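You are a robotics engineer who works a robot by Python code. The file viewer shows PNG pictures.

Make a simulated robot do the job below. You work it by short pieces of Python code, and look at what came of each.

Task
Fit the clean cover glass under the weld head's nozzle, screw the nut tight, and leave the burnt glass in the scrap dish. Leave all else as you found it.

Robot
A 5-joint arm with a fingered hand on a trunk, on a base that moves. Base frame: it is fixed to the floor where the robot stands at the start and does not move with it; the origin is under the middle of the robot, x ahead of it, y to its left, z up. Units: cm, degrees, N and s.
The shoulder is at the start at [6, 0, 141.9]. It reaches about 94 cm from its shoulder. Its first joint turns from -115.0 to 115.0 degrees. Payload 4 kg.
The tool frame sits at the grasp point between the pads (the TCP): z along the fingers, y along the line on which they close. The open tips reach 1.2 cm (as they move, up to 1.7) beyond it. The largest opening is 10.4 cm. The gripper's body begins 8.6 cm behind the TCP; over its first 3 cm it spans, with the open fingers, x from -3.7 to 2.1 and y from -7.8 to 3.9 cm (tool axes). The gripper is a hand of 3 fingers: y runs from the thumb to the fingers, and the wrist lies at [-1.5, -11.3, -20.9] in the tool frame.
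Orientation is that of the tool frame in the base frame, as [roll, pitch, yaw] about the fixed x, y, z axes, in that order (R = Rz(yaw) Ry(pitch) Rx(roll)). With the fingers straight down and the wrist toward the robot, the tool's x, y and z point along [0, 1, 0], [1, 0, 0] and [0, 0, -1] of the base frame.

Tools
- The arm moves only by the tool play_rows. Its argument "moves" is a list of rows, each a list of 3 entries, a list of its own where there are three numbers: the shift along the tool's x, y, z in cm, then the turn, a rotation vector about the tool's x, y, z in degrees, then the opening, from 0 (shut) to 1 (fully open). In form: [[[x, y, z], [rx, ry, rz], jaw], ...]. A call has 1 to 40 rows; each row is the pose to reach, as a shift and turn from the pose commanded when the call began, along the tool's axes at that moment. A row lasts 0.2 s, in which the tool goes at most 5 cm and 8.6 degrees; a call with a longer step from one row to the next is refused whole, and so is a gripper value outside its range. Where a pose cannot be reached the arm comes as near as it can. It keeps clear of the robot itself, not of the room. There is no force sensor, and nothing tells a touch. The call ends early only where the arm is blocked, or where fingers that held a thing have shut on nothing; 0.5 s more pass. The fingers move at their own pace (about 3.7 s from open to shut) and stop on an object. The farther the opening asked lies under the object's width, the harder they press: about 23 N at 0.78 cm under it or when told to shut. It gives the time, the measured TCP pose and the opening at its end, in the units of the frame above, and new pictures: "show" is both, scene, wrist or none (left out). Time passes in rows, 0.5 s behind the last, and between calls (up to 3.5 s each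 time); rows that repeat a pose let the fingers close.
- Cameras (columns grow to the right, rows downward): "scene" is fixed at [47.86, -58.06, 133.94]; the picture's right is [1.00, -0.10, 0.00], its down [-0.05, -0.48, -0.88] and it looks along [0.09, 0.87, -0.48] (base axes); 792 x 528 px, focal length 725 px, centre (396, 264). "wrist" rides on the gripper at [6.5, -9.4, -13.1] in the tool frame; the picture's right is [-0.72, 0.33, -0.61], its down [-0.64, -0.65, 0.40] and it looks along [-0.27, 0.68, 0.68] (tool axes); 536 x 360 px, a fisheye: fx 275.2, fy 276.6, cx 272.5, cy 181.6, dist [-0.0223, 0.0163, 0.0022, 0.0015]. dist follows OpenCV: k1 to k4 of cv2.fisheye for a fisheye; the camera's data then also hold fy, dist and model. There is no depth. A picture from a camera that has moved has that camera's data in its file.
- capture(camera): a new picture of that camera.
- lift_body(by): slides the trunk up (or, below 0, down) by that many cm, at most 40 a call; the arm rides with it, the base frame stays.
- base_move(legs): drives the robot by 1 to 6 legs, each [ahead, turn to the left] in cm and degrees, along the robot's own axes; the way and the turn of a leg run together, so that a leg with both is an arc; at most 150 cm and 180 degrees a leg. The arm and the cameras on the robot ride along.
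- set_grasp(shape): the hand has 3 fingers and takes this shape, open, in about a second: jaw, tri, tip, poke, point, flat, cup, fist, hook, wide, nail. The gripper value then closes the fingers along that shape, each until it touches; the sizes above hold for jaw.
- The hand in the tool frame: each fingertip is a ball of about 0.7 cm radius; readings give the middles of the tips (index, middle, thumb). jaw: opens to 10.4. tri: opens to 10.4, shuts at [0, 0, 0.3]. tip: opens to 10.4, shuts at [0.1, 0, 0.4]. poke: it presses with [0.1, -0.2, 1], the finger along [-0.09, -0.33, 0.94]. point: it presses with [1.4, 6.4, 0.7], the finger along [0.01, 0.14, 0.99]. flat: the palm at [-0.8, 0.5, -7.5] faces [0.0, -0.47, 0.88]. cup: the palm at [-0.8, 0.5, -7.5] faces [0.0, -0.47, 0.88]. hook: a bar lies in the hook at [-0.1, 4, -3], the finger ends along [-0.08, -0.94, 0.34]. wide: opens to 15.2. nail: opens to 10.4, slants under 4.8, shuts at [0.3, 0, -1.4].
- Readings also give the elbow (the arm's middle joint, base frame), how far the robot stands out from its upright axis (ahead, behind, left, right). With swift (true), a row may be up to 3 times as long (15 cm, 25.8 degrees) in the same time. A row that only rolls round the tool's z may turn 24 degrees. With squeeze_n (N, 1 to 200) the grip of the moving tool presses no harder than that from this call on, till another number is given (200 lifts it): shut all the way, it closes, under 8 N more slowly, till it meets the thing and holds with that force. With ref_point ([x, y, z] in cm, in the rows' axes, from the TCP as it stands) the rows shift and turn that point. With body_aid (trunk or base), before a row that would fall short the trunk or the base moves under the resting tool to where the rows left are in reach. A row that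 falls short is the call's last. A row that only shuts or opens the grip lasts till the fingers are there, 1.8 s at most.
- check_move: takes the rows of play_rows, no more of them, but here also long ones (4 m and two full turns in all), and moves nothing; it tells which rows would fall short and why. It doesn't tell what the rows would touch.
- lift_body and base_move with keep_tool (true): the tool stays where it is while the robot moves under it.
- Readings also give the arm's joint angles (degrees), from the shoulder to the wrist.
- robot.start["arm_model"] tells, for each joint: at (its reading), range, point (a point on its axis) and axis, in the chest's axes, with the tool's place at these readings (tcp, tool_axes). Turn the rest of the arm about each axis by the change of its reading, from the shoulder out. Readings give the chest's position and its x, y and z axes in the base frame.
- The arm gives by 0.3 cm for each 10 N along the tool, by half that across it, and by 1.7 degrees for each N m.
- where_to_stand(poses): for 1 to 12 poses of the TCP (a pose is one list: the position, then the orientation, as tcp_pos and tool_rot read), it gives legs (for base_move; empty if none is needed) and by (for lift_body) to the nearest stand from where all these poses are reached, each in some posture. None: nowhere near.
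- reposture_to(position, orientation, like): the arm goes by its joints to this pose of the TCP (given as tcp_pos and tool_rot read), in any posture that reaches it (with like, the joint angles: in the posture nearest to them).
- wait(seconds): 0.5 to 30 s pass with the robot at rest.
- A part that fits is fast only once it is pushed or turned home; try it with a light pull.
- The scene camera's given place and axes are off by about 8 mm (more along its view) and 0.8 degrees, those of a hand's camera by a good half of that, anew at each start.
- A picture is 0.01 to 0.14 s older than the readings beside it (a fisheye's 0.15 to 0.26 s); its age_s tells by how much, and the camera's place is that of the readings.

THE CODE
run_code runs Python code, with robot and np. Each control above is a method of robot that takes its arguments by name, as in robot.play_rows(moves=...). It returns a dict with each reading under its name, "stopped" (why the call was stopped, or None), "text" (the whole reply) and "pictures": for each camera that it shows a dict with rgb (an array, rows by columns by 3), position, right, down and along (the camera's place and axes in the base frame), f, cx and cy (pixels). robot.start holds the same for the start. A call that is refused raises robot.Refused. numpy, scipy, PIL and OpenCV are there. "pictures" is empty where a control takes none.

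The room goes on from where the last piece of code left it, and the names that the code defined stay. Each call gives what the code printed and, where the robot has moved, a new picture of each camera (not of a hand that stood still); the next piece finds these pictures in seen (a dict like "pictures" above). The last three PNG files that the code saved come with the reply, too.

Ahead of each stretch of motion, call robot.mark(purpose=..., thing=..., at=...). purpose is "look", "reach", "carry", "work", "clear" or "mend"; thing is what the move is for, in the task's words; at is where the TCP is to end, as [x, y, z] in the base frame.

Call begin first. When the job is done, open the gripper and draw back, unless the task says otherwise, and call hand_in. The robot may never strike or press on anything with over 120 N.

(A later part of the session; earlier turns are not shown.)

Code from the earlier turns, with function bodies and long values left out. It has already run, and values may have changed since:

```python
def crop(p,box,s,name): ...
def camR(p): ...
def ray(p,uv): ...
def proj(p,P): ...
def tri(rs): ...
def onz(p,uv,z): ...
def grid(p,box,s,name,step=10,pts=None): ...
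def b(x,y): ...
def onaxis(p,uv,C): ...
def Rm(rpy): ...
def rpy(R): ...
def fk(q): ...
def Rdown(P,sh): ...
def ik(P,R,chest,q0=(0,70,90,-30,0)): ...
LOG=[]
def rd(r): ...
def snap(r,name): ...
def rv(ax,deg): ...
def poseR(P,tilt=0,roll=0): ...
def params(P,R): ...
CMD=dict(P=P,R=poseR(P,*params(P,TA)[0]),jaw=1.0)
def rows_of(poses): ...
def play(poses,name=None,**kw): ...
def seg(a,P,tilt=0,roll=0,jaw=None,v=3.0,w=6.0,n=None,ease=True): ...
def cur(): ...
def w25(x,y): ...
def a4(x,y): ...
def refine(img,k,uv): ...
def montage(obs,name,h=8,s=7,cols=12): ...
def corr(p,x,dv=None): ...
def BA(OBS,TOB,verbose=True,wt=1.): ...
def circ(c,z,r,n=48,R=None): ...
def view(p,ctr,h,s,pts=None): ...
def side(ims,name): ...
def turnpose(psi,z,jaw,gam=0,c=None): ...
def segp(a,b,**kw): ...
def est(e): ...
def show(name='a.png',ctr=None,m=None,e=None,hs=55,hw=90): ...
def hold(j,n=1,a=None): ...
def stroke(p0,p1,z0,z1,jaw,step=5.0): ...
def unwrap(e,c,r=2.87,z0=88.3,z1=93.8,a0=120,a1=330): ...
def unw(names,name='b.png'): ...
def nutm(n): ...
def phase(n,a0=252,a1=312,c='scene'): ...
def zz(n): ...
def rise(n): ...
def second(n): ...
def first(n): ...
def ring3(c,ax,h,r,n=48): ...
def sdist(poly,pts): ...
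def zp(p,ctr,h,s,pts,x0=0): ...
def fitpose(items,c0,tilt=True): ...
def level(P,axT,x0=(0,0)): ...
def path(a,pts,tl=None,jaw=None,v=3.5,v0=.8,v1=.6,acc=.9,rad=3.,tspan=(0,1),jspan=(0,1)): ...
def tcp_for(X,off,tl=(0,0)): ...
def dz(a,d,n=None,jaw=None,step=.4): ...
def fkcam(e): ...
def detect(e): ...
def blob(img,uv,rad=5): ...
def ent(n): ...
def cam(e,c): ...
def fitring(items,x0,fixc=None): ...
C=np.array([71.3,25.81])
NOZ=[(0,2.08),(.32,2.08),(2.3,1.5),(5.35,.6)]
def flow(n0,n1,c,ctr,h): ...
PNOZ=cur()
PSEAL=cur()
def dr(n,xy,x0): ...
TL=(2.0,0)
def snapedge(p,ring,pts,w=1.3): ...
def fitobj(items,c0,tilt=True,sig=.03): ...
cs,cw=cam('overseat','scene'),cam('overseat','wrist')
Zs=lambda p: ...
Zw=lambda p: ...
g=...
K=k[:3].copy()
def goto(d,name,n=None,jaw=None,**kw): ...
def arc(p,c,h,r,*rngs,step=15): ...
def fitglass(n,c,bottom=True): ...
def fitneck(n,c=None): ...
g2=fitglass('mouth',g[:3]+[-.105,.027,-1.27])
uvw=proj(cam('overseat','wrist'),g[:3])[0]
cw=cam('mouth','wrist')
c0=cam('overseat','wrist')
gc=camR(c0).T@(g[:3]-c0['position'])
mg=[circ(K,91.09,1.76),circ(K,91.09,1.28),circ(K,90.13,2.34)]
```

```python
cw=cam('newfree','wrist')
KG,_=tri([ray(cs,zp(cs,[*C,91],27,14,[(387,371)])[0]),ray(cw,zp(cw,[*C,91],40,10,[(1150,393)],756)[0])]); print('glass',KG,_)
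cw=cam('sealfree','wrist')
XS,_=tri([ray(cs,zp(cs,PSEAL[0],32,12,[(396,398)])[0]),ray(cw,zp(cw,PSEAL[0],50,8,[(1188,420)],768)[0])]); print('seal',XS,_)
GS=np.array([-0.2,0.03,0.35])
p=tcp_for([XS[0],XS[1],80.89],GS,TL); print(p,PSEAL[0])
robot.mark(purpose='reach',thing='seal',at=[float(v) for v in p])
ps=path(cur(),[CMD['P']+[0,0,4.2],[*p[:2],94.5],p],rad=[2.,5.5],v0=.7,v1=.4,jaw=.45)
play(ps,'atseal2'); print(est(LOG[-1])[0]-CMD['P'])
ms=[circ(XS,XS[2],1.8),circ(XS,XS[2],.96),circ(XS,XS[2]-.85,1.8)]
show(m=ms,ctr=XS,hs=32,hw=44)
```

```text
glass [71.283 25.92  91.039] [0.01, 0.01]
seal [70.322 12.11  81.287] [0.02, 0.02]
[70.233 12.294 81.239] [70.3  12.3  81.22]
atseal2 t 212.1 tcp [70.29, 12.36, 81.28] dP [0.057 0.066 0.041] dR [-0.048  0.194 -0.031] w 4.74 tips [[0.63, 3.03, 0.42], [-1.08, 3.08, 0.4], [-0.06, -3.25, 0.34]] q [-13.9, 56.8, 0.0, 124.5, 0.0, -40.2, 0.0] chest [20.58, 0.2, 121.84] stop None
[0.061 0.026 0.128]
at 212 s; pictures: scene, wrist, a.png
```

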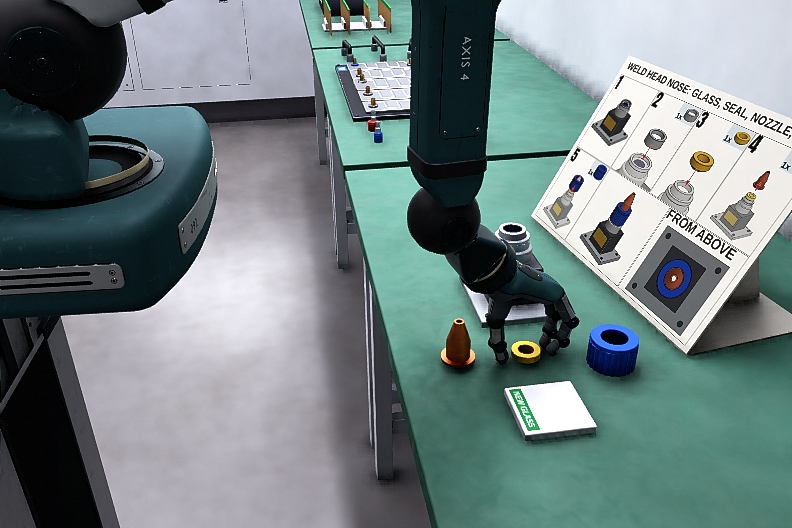

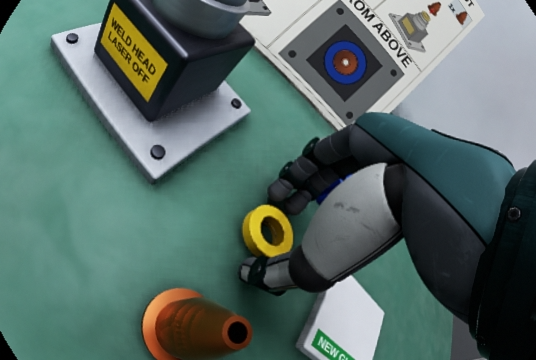

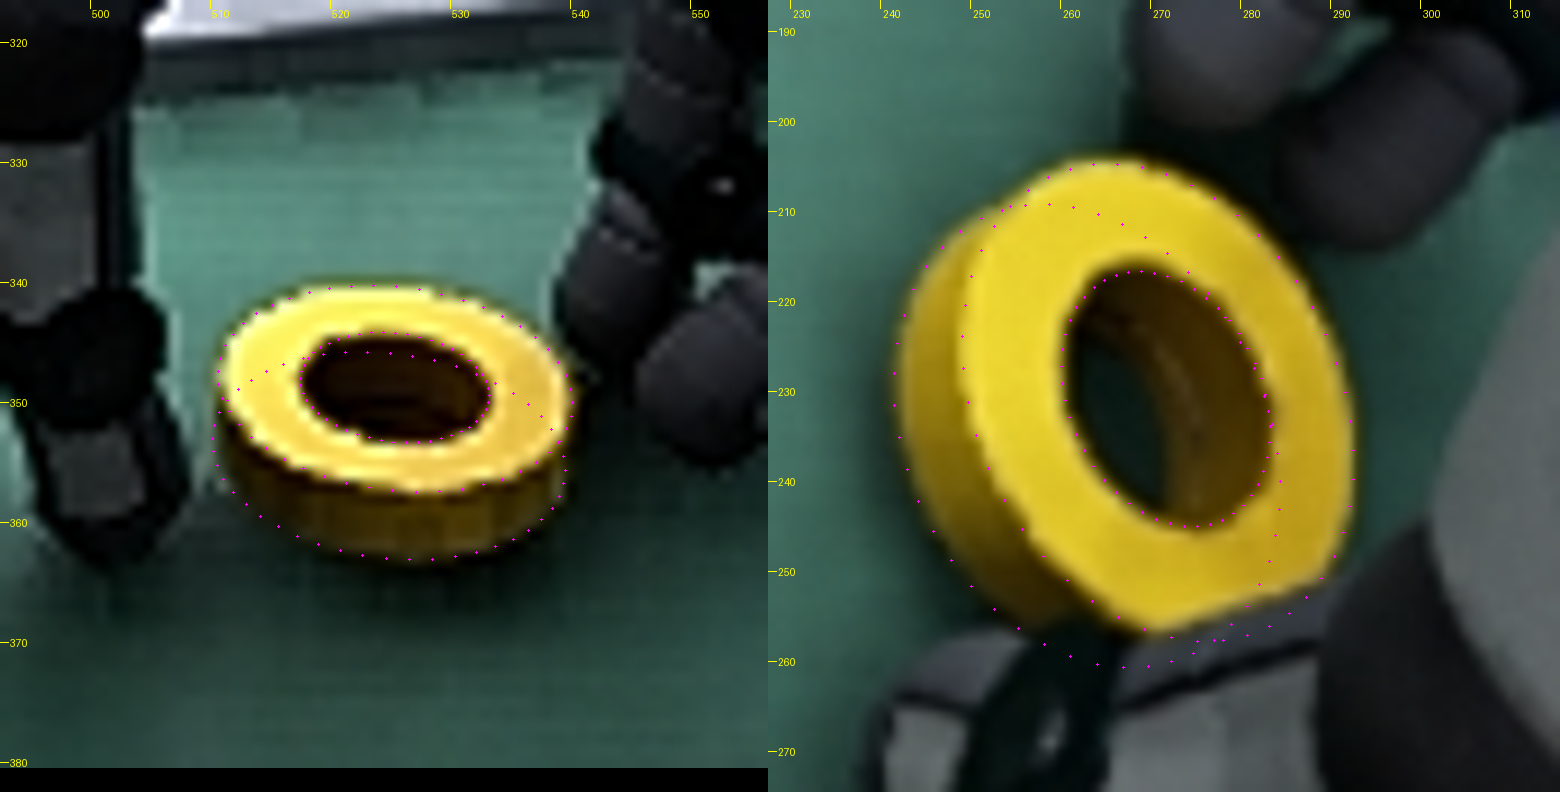

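```python
play(hold(0.15,2),'sealgrip2',squeeze_n=5)
show('b.png',m=ms,ctr=XS,hs=32,hw=44)
if 2.3<LOG[-1]['gripper_width']<3.4:
    p=tcp_for([71.26,25.85,92.9],GS,TL)
    robot.mark(purpose='carry',thing='seal',at=[float(p[0]),float(p[1]),91.95])
    ps=path(cur(),[CMD['P']+[0,0,14],p+[0,0,2.6],p],rad=[6,2.4],v0=.45,v1=.5)
    play(ps,'sealover'); print(est(LOG[-1])[0]-CMD['P'])
    t=CMD['P']+CMD['R']@[-.2,.03,0]
    show(m=[circ(t,t[2],1.8),circ(t,t[2],.96),circ(t,t[2]-.85,1.8),circ(KG,KG[2],1.28),circ(KG,KG[2],1.76)],ctr=[*C,92],hs=27,hw=40)
```

```text
sealgrip2 t 213.4 tcp [70.28, 12.35, 81.26] dP [0.047 0.056 0.021] dR [-0.024  0.097 -0.031] w 2.94 tips [[0.64, 1.98, 0.33], [-1.09, 2.2, 0.43], [0.0, -2.42, 0.32]] q [-13.9, 56.9, 0.0, 124.5, 0.0, -40.3, 0.0] chest [20.59, 0.2, 121.84] stop None
sealover t 216.6 tcp [71.15, 26.04, 93.27] dP [0.023 0.035 0.021] dR [-0.184  0.128 -0.094] w 2.66 tips [[0.72, 2.01, 0.43], [-1.09, 2.2, 0.43], [-0.07, -2.43, 0.34]] q [-28.6, 39.0, 0.0, 121.4, 0.0, -19.3, -0.1] chest [20.59, 0.21, 121.84] stop None
[0.112 0.012 0.023]
at 217 s; pictures: scene, wrist, b.png, a.png
```

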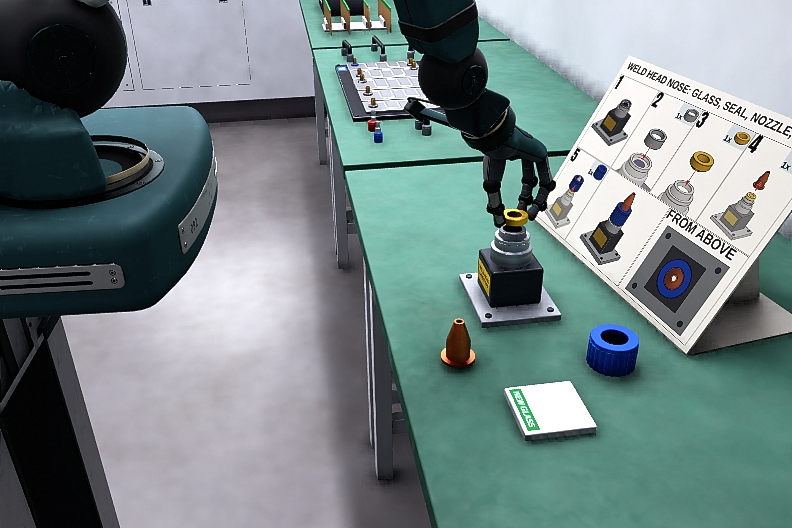

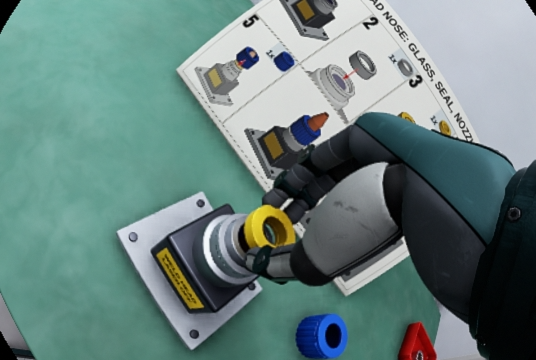

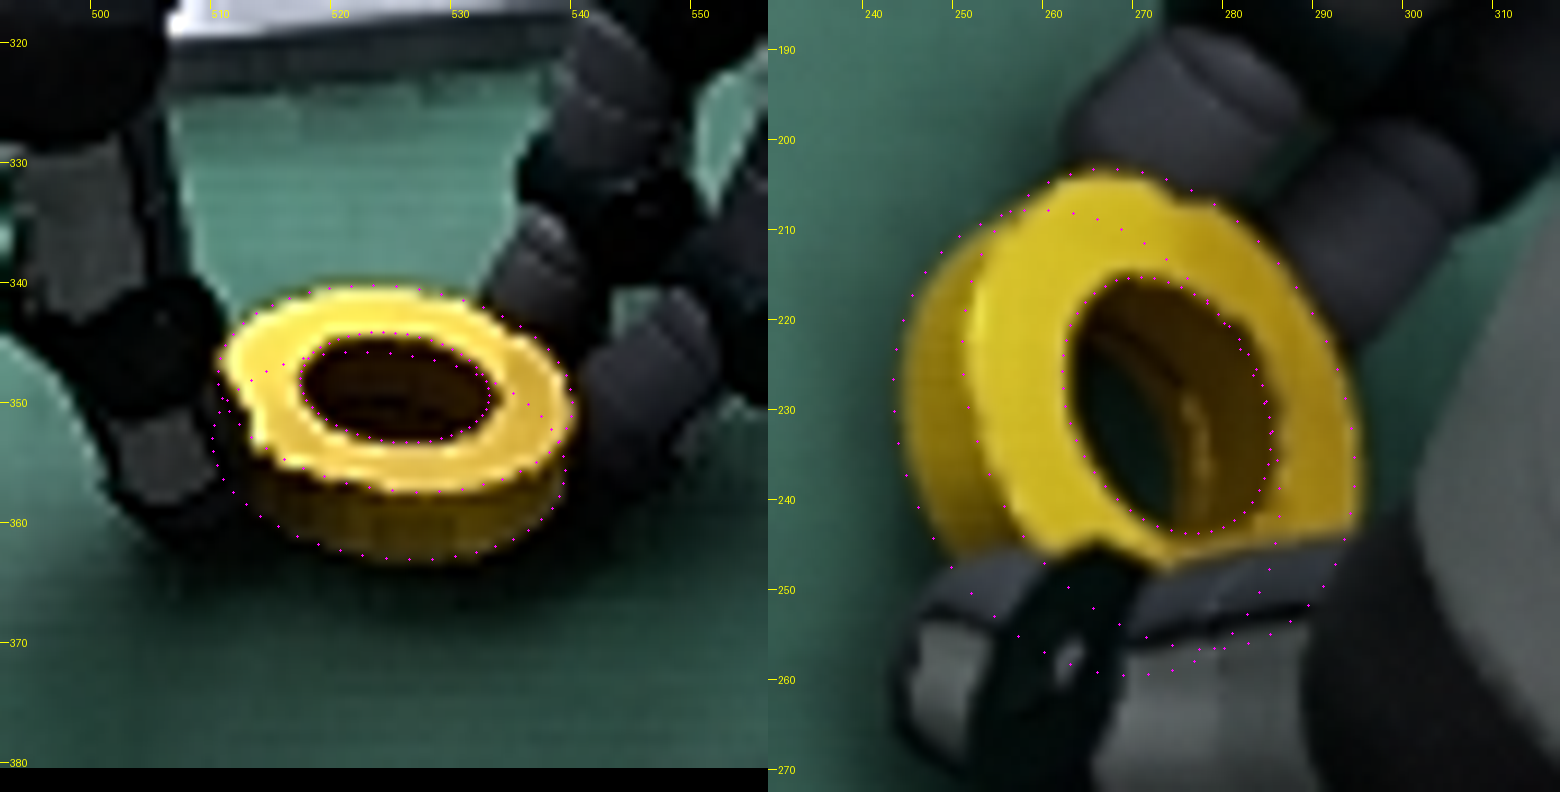

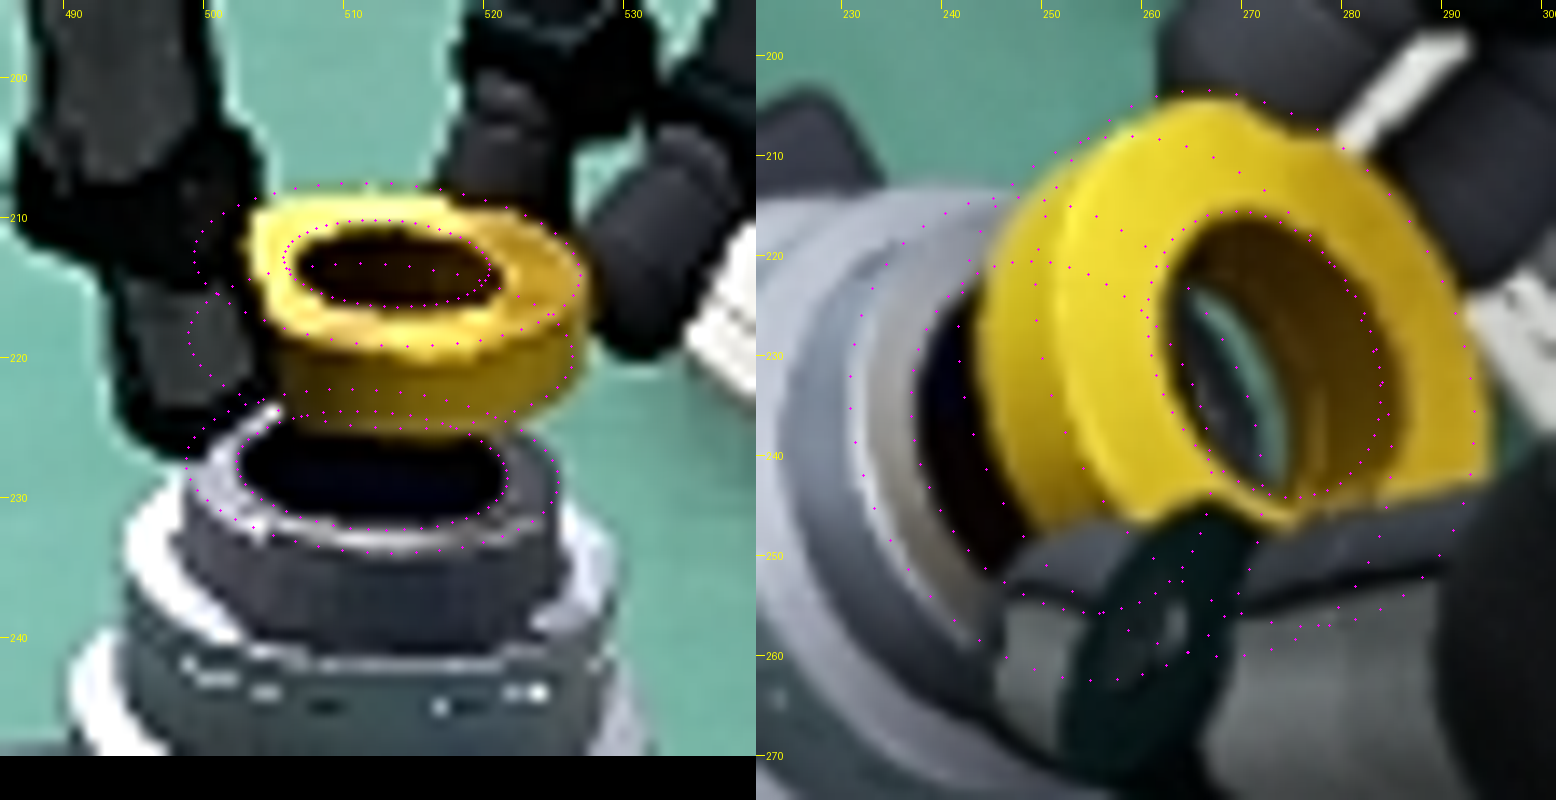

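```python
cs,cw=cam('sealover','scene'),cam('sealover','wrist'); ct=[*C,92]
Zs=lambda p:zp(cs,ct,27,14,p); Zw=lambda p:zp(cw,ct,40,10,p,756)
s1=fitobj([(cs,0,.97,Zs([(294,265),(320,240),(380,231),(450,240),(500,268),(490,300),(420,309),(340,300)])),
(cw,0,.98,Zw([(1165,320),(1180,245),(1225,213),(1280,220),(1350,280),(1393,360),(1403,420),(1385,475),(1183,400),(1230,470)])),
(cw,0,1.8,Zw([(1057,290),(1070,200),(1130,125),(1200,97),(1390,190),(1450,285),(1488,390),(1490,450),(1070,400),(1115,490)])),
(cs,0,1.8,Zs([(380,195),(300,203),(420,359),(330,349),(520,345),(585,290),(560,235)])),
(cw,-.83,1.8,Zw([(976,340),(990,250),(1035,185),(988,420),(1025,505)])),
(cs,-.83,1.8,Zs([(420,438),(340,430),(520,420),(575,380)]))],[71.35,25.8,93.2])
k1=fitobj([(cs,0,1.26,Zs([(241,465),(270,500),(330,521),(390,526),(460,516),(507,480),(270,425)])),
(cw,0,1.28,Zw([(917,410),(928,340),(960,295),(928,480),(965,555),(990,580)])),
(cw,0,1.77,Zw([(851,400),(865,320),(905,255),(960,215),(862,490),(905,570),(960,630)])),
(cs,0,1.76,Zs([(185,470),(230,522),(310,544),(390,550),(480,540),(545,510),(555,470)]))],KG)
fitneck('sealover')
show(m=[ring3(s1[:3],[s1[3],s1[4],1],h,r) for h,r in [(0,.97),(0,1.8),(-.83,1.8)]]+[ring3(k1[:3],[k1[3],k1[4],1],0,r) for r in (1.28,1.76)],ctr=ct,hs=27,hw=40)
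```

```text
pos [71.363 25.723 93.221] tilt deg [0.537 0.126] dr [ 0.007  0.029  0.027 -0.028  0.009 -0.005] sd [0.017 0.012 0.015] [0.63  0.645] rms 0.39
pos [71.236 25.816 91.079] tilt deg [1.093 0.778] dr [-0.003  0.025  0.054  0.043] sd [0.02  0.025 0.025] [1.464 1.229] rms 0.62
pos [71.285 25.792 90.145] tilt deg [0. 0.] dr [-0.003 -0.075 -0.009  0.002] sd [0.019 0.016 0.026] [0.006 0.006] rms 0.47
at 217 s; pictures: a.png
```

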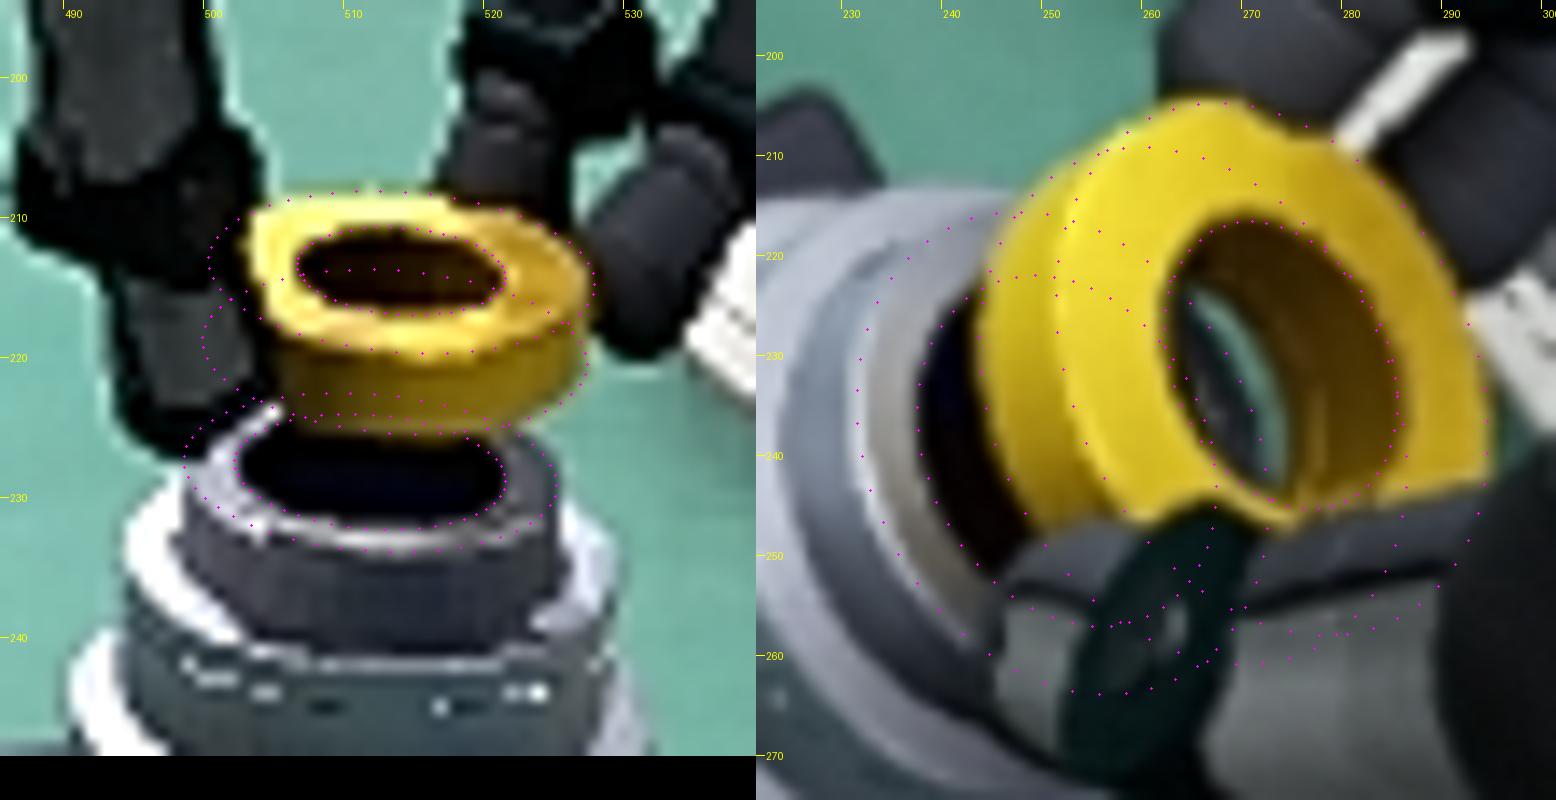

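```python
def track(n0,n1,X0,h=10):
    c0,c1=cam(n0,'wrist'),cam(n1,'wrist'); fl,cc=flow(n0,n1,'scene',X0,h)
    a=tri([ray(cs,proj(cs,X0)[0]+fl),ray(c1,proj(c0,X0)[0])]); b_=c1['position']+camR(c1)@camR(c0).T@(X0-c0['position'])
    print('tri',a,cc,'via cam',b_,'slip px',flow(n0,n1,'wrist',X0,14)); return a[0]
goto([-.11,.095,-.85],'sealmouth',n=3)
s2=track('sealover','sealmouth',s1[:3]); fitneck('sealmouth')
KG=np.array([71.25,25.82,91.08])
show(m=[circ(KG,s2[2]+h,r) for h,r in [(0,.97),(0,1.8),(-.83,1.8)]]+[circ(KG,KG[2],1.76)],ctr=[*C,91.5],hs=27,hw=40)
```

```text
sealmouth t 217.5 tcp [70.98, 26.12, 92.42] dP [-0.037  0.02   0.021] dR [-0.096  0.175 -0.146] w 2.66 tips [[0.72, 2.01, 0.43], [-1.09, 2.2, 0.43], [-0.07, -2.43, 0.34]] q [-28.8, 40.3, 0.0, 121.2, 0.0, -20.4, 0.1] chest [20.6, 0.21, 121.84] stop None
tri (array([71.18 , 25.837, 92.424]), [0.02, 0.02]) 0.96 via cam [71.19  25.832 92.389] slip px (array([0.009, 0.053]), 0.93)
pos [71.288 25.772 90.151] tilt deg [-0. -0.] dr [ 0.006 -0.009  0.    -0.002] sd [0.017 0.017 0.025] [0.006 0.006] rms 0.53
at 218 s; pictures: scene, wrist, a.png
```

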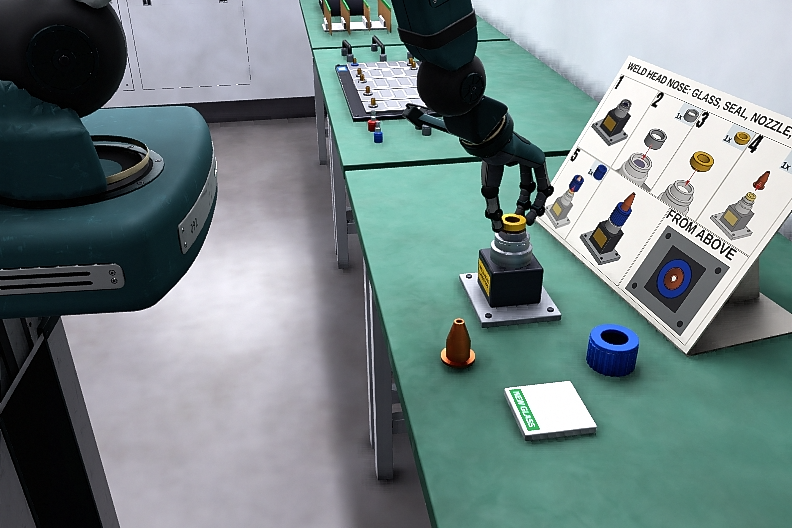

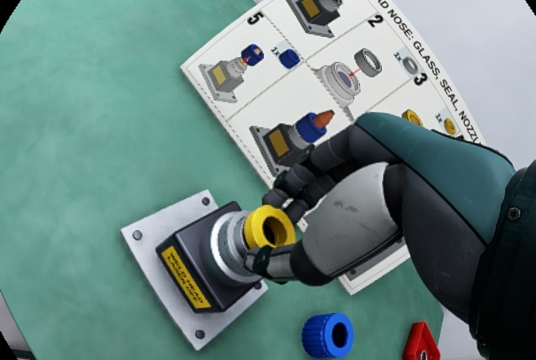

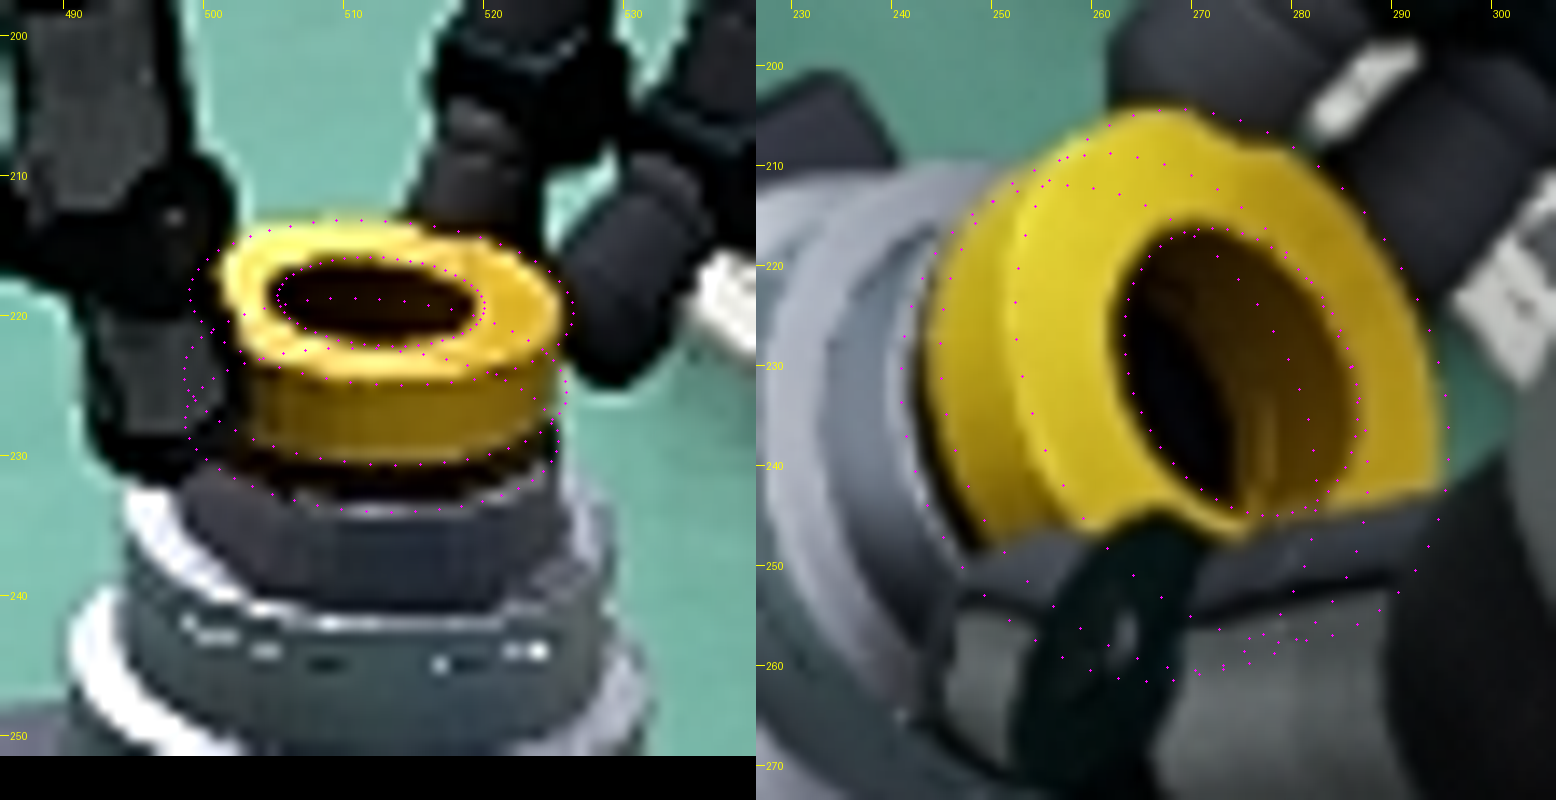

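```python
a=cur(); t=params(a[0],a[1])[0]
ps=[(a[0]+d,poseR(a[0]+d,*t),a[2]) for d in np.array([[.06,-.02,-.08],[.06,-.02,-.28],[.06,-.02,-.5]])]
play(ps,'sealset')
s3=track('sealmouth','sealset',s2)
msl=[circ(KG,91.95+h,r) for h,r in [(0,.97),(0,1.8),(-.83,1.8)]]
show(m=msl,ctr=[*C,91.5],hs=27,hw=40)
```

```text
sealset t 218.5 tcp [71.1, 26.09, 92.06] dP [0.023 0.01  0.161] dR [-0.096  0.175 -0.194] w 2.7 tips [[0.72, 2.01, 0.43], [-1.09, 2.2, 0.43], [-0.1, -2.28, 0.27]] q [-28.8, 40.9, 0.0, 120.9, 0.0, -20.7, 0.0] chest [20.56, 0.18, 121.85] stop None
tri (array([71.249, 25.841, 92.179]), [0.05, 0.05]) 0.87 via cam [71.259 25.829 92.093] slip px (array([ 2.32, -0.41]), 0.9)
at 218 s; pictures: scene, wrist, a.png
```

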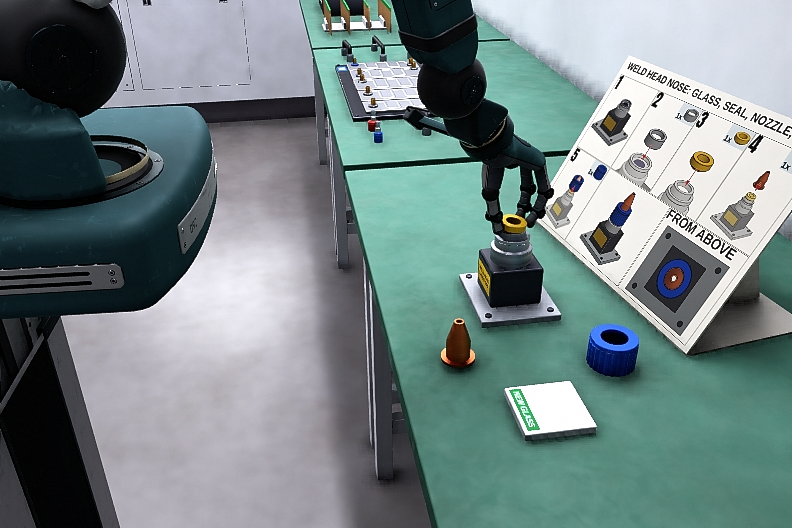

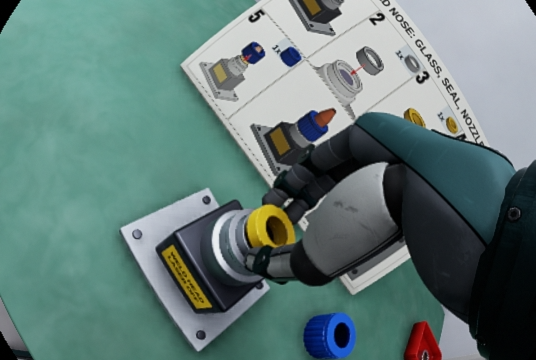

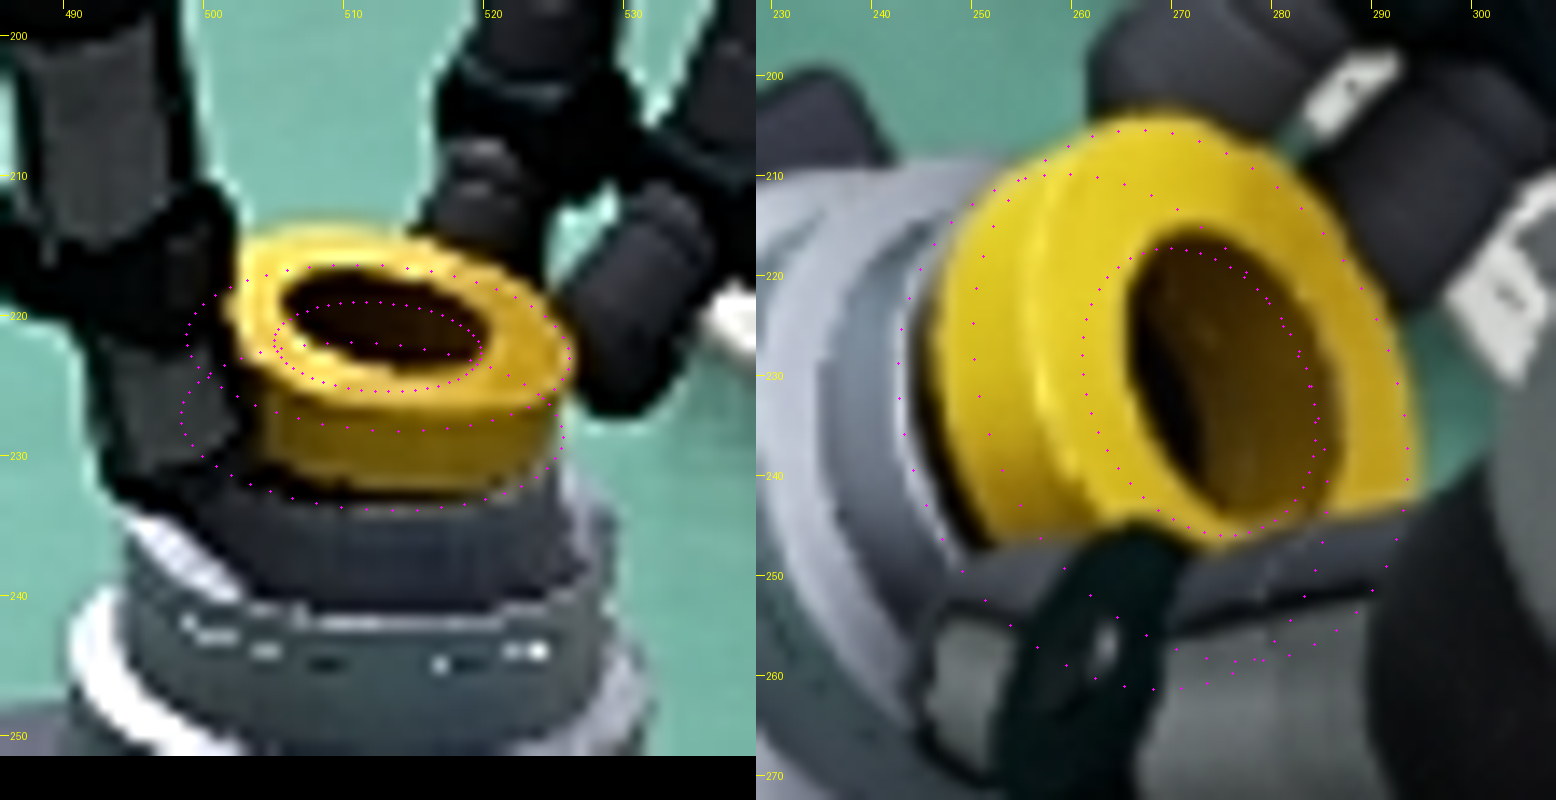

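```python
cs,cw=cam('sealset','scene'),cam('sealset','wrist'); ct=[*C,91.5]
Zs=lambda p:zp(cs,ct,27,14,p); Zw=lambda p:zp(cw,ct,40,10,p,756)
s3=fitobj([(cs,0,.97,Zs([(281,305),(305,275),(360,268),(430,285),(480,315),(490,345),(450,369),(380,362),(315,338)])),
(cw,0,.98,Zw([(1127,330),(1140,265),(1190,233),(1245,248),(1305,320),(1340,410),(1335,480),(1145,415),(1190,490)])),
(cw,0,1.8,Zw([(1025,300),(1040,205),(1095,135),(1165,113),(1320,195),(1375,290),(1412,400),(1418,470),(1038,400),(1080,495)])),
(cs,0,1.8,Zs([(330,226),(260,235),(400,403),(310,380),(500,406),(575,355),(540,290)])),
(cw,-.83,1.8,Zw([(934,345),(948,255),(990,195),(945,430),(985,530)])),
(cs,-.83,1.8,Zs([(420,490),(330,470),(500,487),(555,455)]))],[71.33,25.8,92.2])
ax=np.array([s3[3],s3[4],1]);ax/=np.linalg.norm(ax); print('spigot bottom',s3[:3]-1.15*ax)
show(m=[ring3(s3[:3],ax,h,r) for h,r in [(0,.97),(0,1.8),(-.83,1.8)]]+[circ(KG,KG[2],1.76)],ctr=ct,hs=27,hw=40)
```

```text
pos [71.282 25.799 92.245] tilt deg [ 6.2   -2.817] dr [ 0.023  0.022 -0.005  0.01   0.003  0.002] sd [0.016 0.014 0.015] [0.631 0.602] rms 0.31
spigot bottom [71.159 25.855 91.103]
at 218 s; pictures: a.png
```

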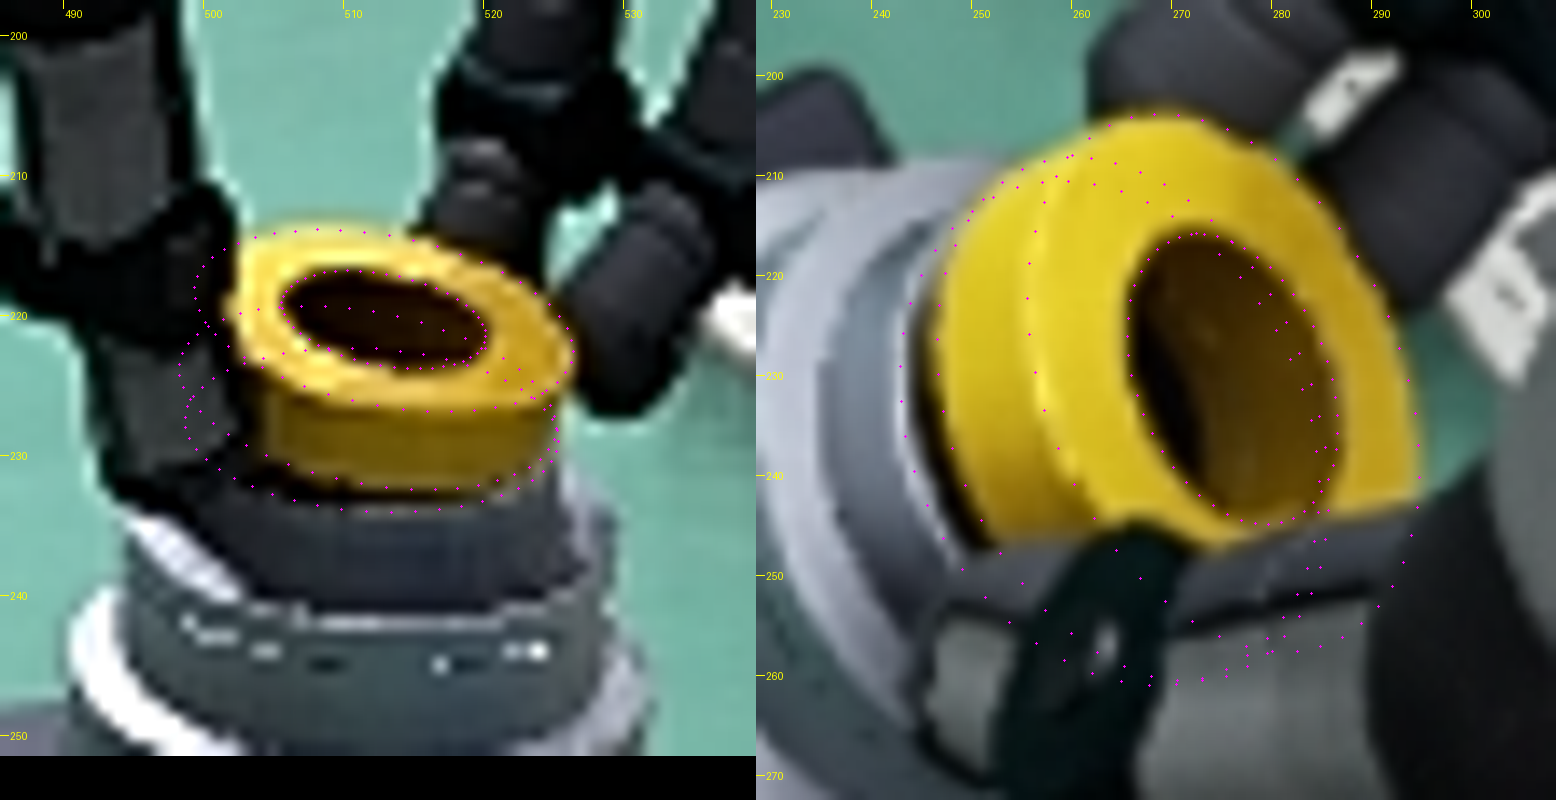

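```python
def nudge(ds,name,jaw=None,**kw):
    a=cur(); t=params(a[0],a[1])[0]
    return play([(a[0]+d,poseR(a[0]+d,*t),a[2] if jaw is None else jaw) for d in np.array(ds,float)],name,**kw)
robot.mark(purpose='mend',thing='seal',at=[float(v) for v in CMD['P']+[.15,-.065,0]])
nudge([[.03,-.01,.13],[.15,-.065,.13],[.15,-.065,0.02]],'sealset2')
show(m=msl,ctr=[*C,91.5],hs=27,hw=40)
```

```text
sealset2 t 219.4 tcp [71.14, 26.04, 91.88] dP [-0.087  0.025 -0.039] dR [-0.184  0.128 -0.051] w 2.66 tips [[0.72, 2.01, 0.43], [-1.09, 2.13, 0.36], [-0.11, -2.46, 0.32]] q [-28.6, 41.2, 0.0, 120.8, 0.0, -20.8, -0.1] chest [20.57, 0.2, 121.84] stop None
at 219 s; pictures: scene, wrist, a.png
```

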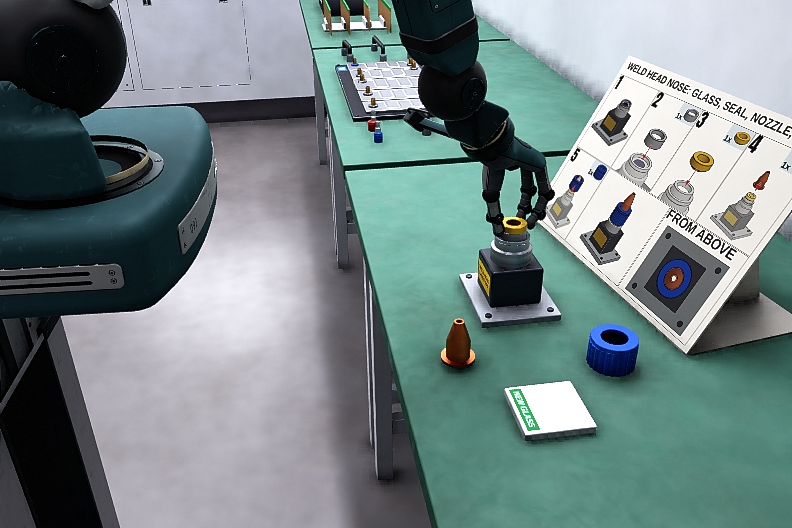

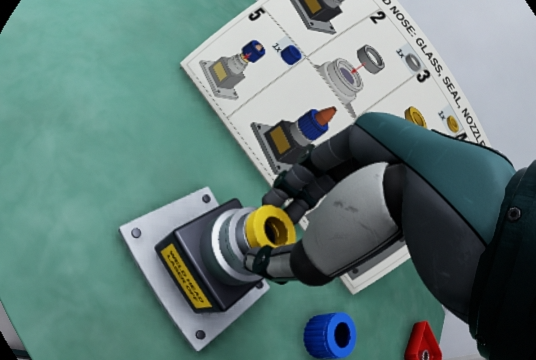

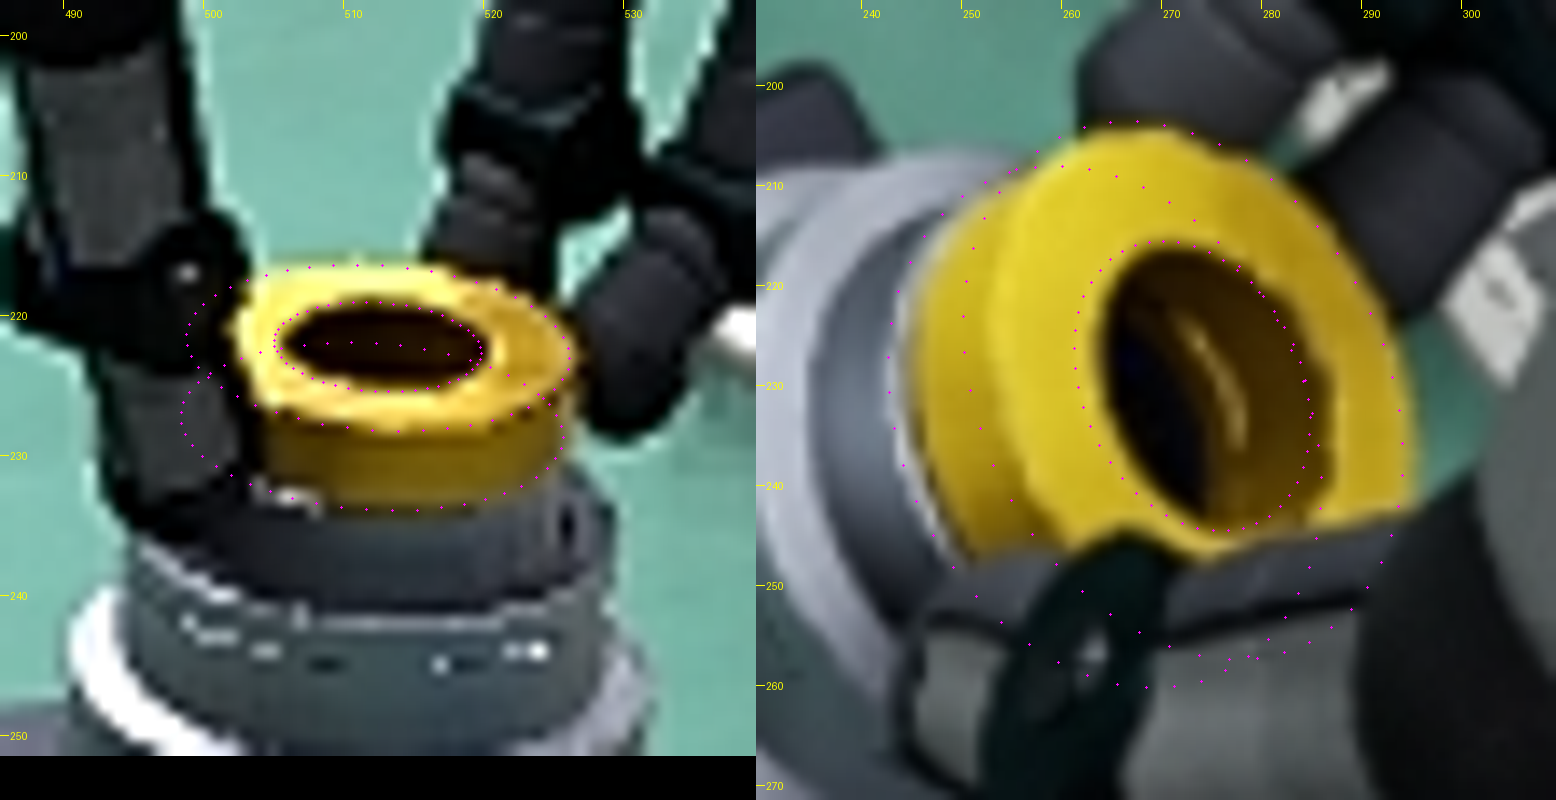

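```python
robot.mark(purpose='clear',thing='seal',at=[float(v) for v in CMD['P']+[0,0,3]])
play(hold(.45,2),'sealfree2')
show('b.png',m=msl,ctr=[*C,91.5],hs=27,hw=40)
tips=[ray(cs,zp(cs,PNOZ[0],38,10,[(391,142)])[0])]
for n,uv in [('sealfree',(236,336)),('atseal2',(237,332)),('overnew',(15,196))]:
    tips.append(ray(cam(n,'wrist'),uv))
XZ,_=tri(tips); print(XZ,_,PNOZ[0]+PNOZ[1]@GS)
TLn=(1.0,0); GN=np.array([-0.2,-0.04,0.35])
p=tcp_for([XZ[0],XZ[1],82.0],GN,TLn); print(p)
robot.mark(purpose='reach',thing='nozzle',at=[float(v) for v in p])
ps=path(cur(),[CMD['P']+[0,0,4.2],[*p[:2],95],p],rad=[2.,5],v0=.7,v1=.45,jaw=.42,tl=TLn,jspan=(.2,.6))
play(ps,'atnoz2'); print(est(LOG[-1])[0]-CMD['P'])
show(m=[circ(XZ,XZ[2]-5.35+h,r) for h,r in NOZ],ctr=CMD['P'],hs=38,hw=57)
```

```text
sealfree2 t 220.6 tcp [71.15, 26.05, 91.83] dP [-0.077  0.035 -0.089] dR [-0.096  0.176 -0.051] w 4.79 tips [[0.76, 3.08, 0.39], [-1.03, 3.08, 0.39], [-0.07, -3.23, 0.2]] q [-28.7, 41.2, 0.0, 120.8, 0.0, -20.9, -0.1] chest [20.59, 0.2, 121.84] stop None
[61.88  12.328 85.908] [0.02, 0.02, 0.01, 0.01] [62.088 12.318 81.92 ]
[61.853 12.529 82.351]
atnoz2 t 224.0 tcp [61.89, 12.51, 82.32] dP [ 0.037 -0.019 -0.031] dR [ 0.089 -0.286 -0.178] w 4.5 tips [[0.58, 2.91, 0.42], [-1.04, 2.86, 0.43], [-0.01, -3.05, 0.23]] q [-17.3, 54.9, 0.0, 138.1, 0.0, -51.3, 0.0] chest [20.6, 0.21, 121.84] stop None
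[-0.006 -0.044  0.006]
at 224 s; pictures: scene, wrist, b.png, a.png
```

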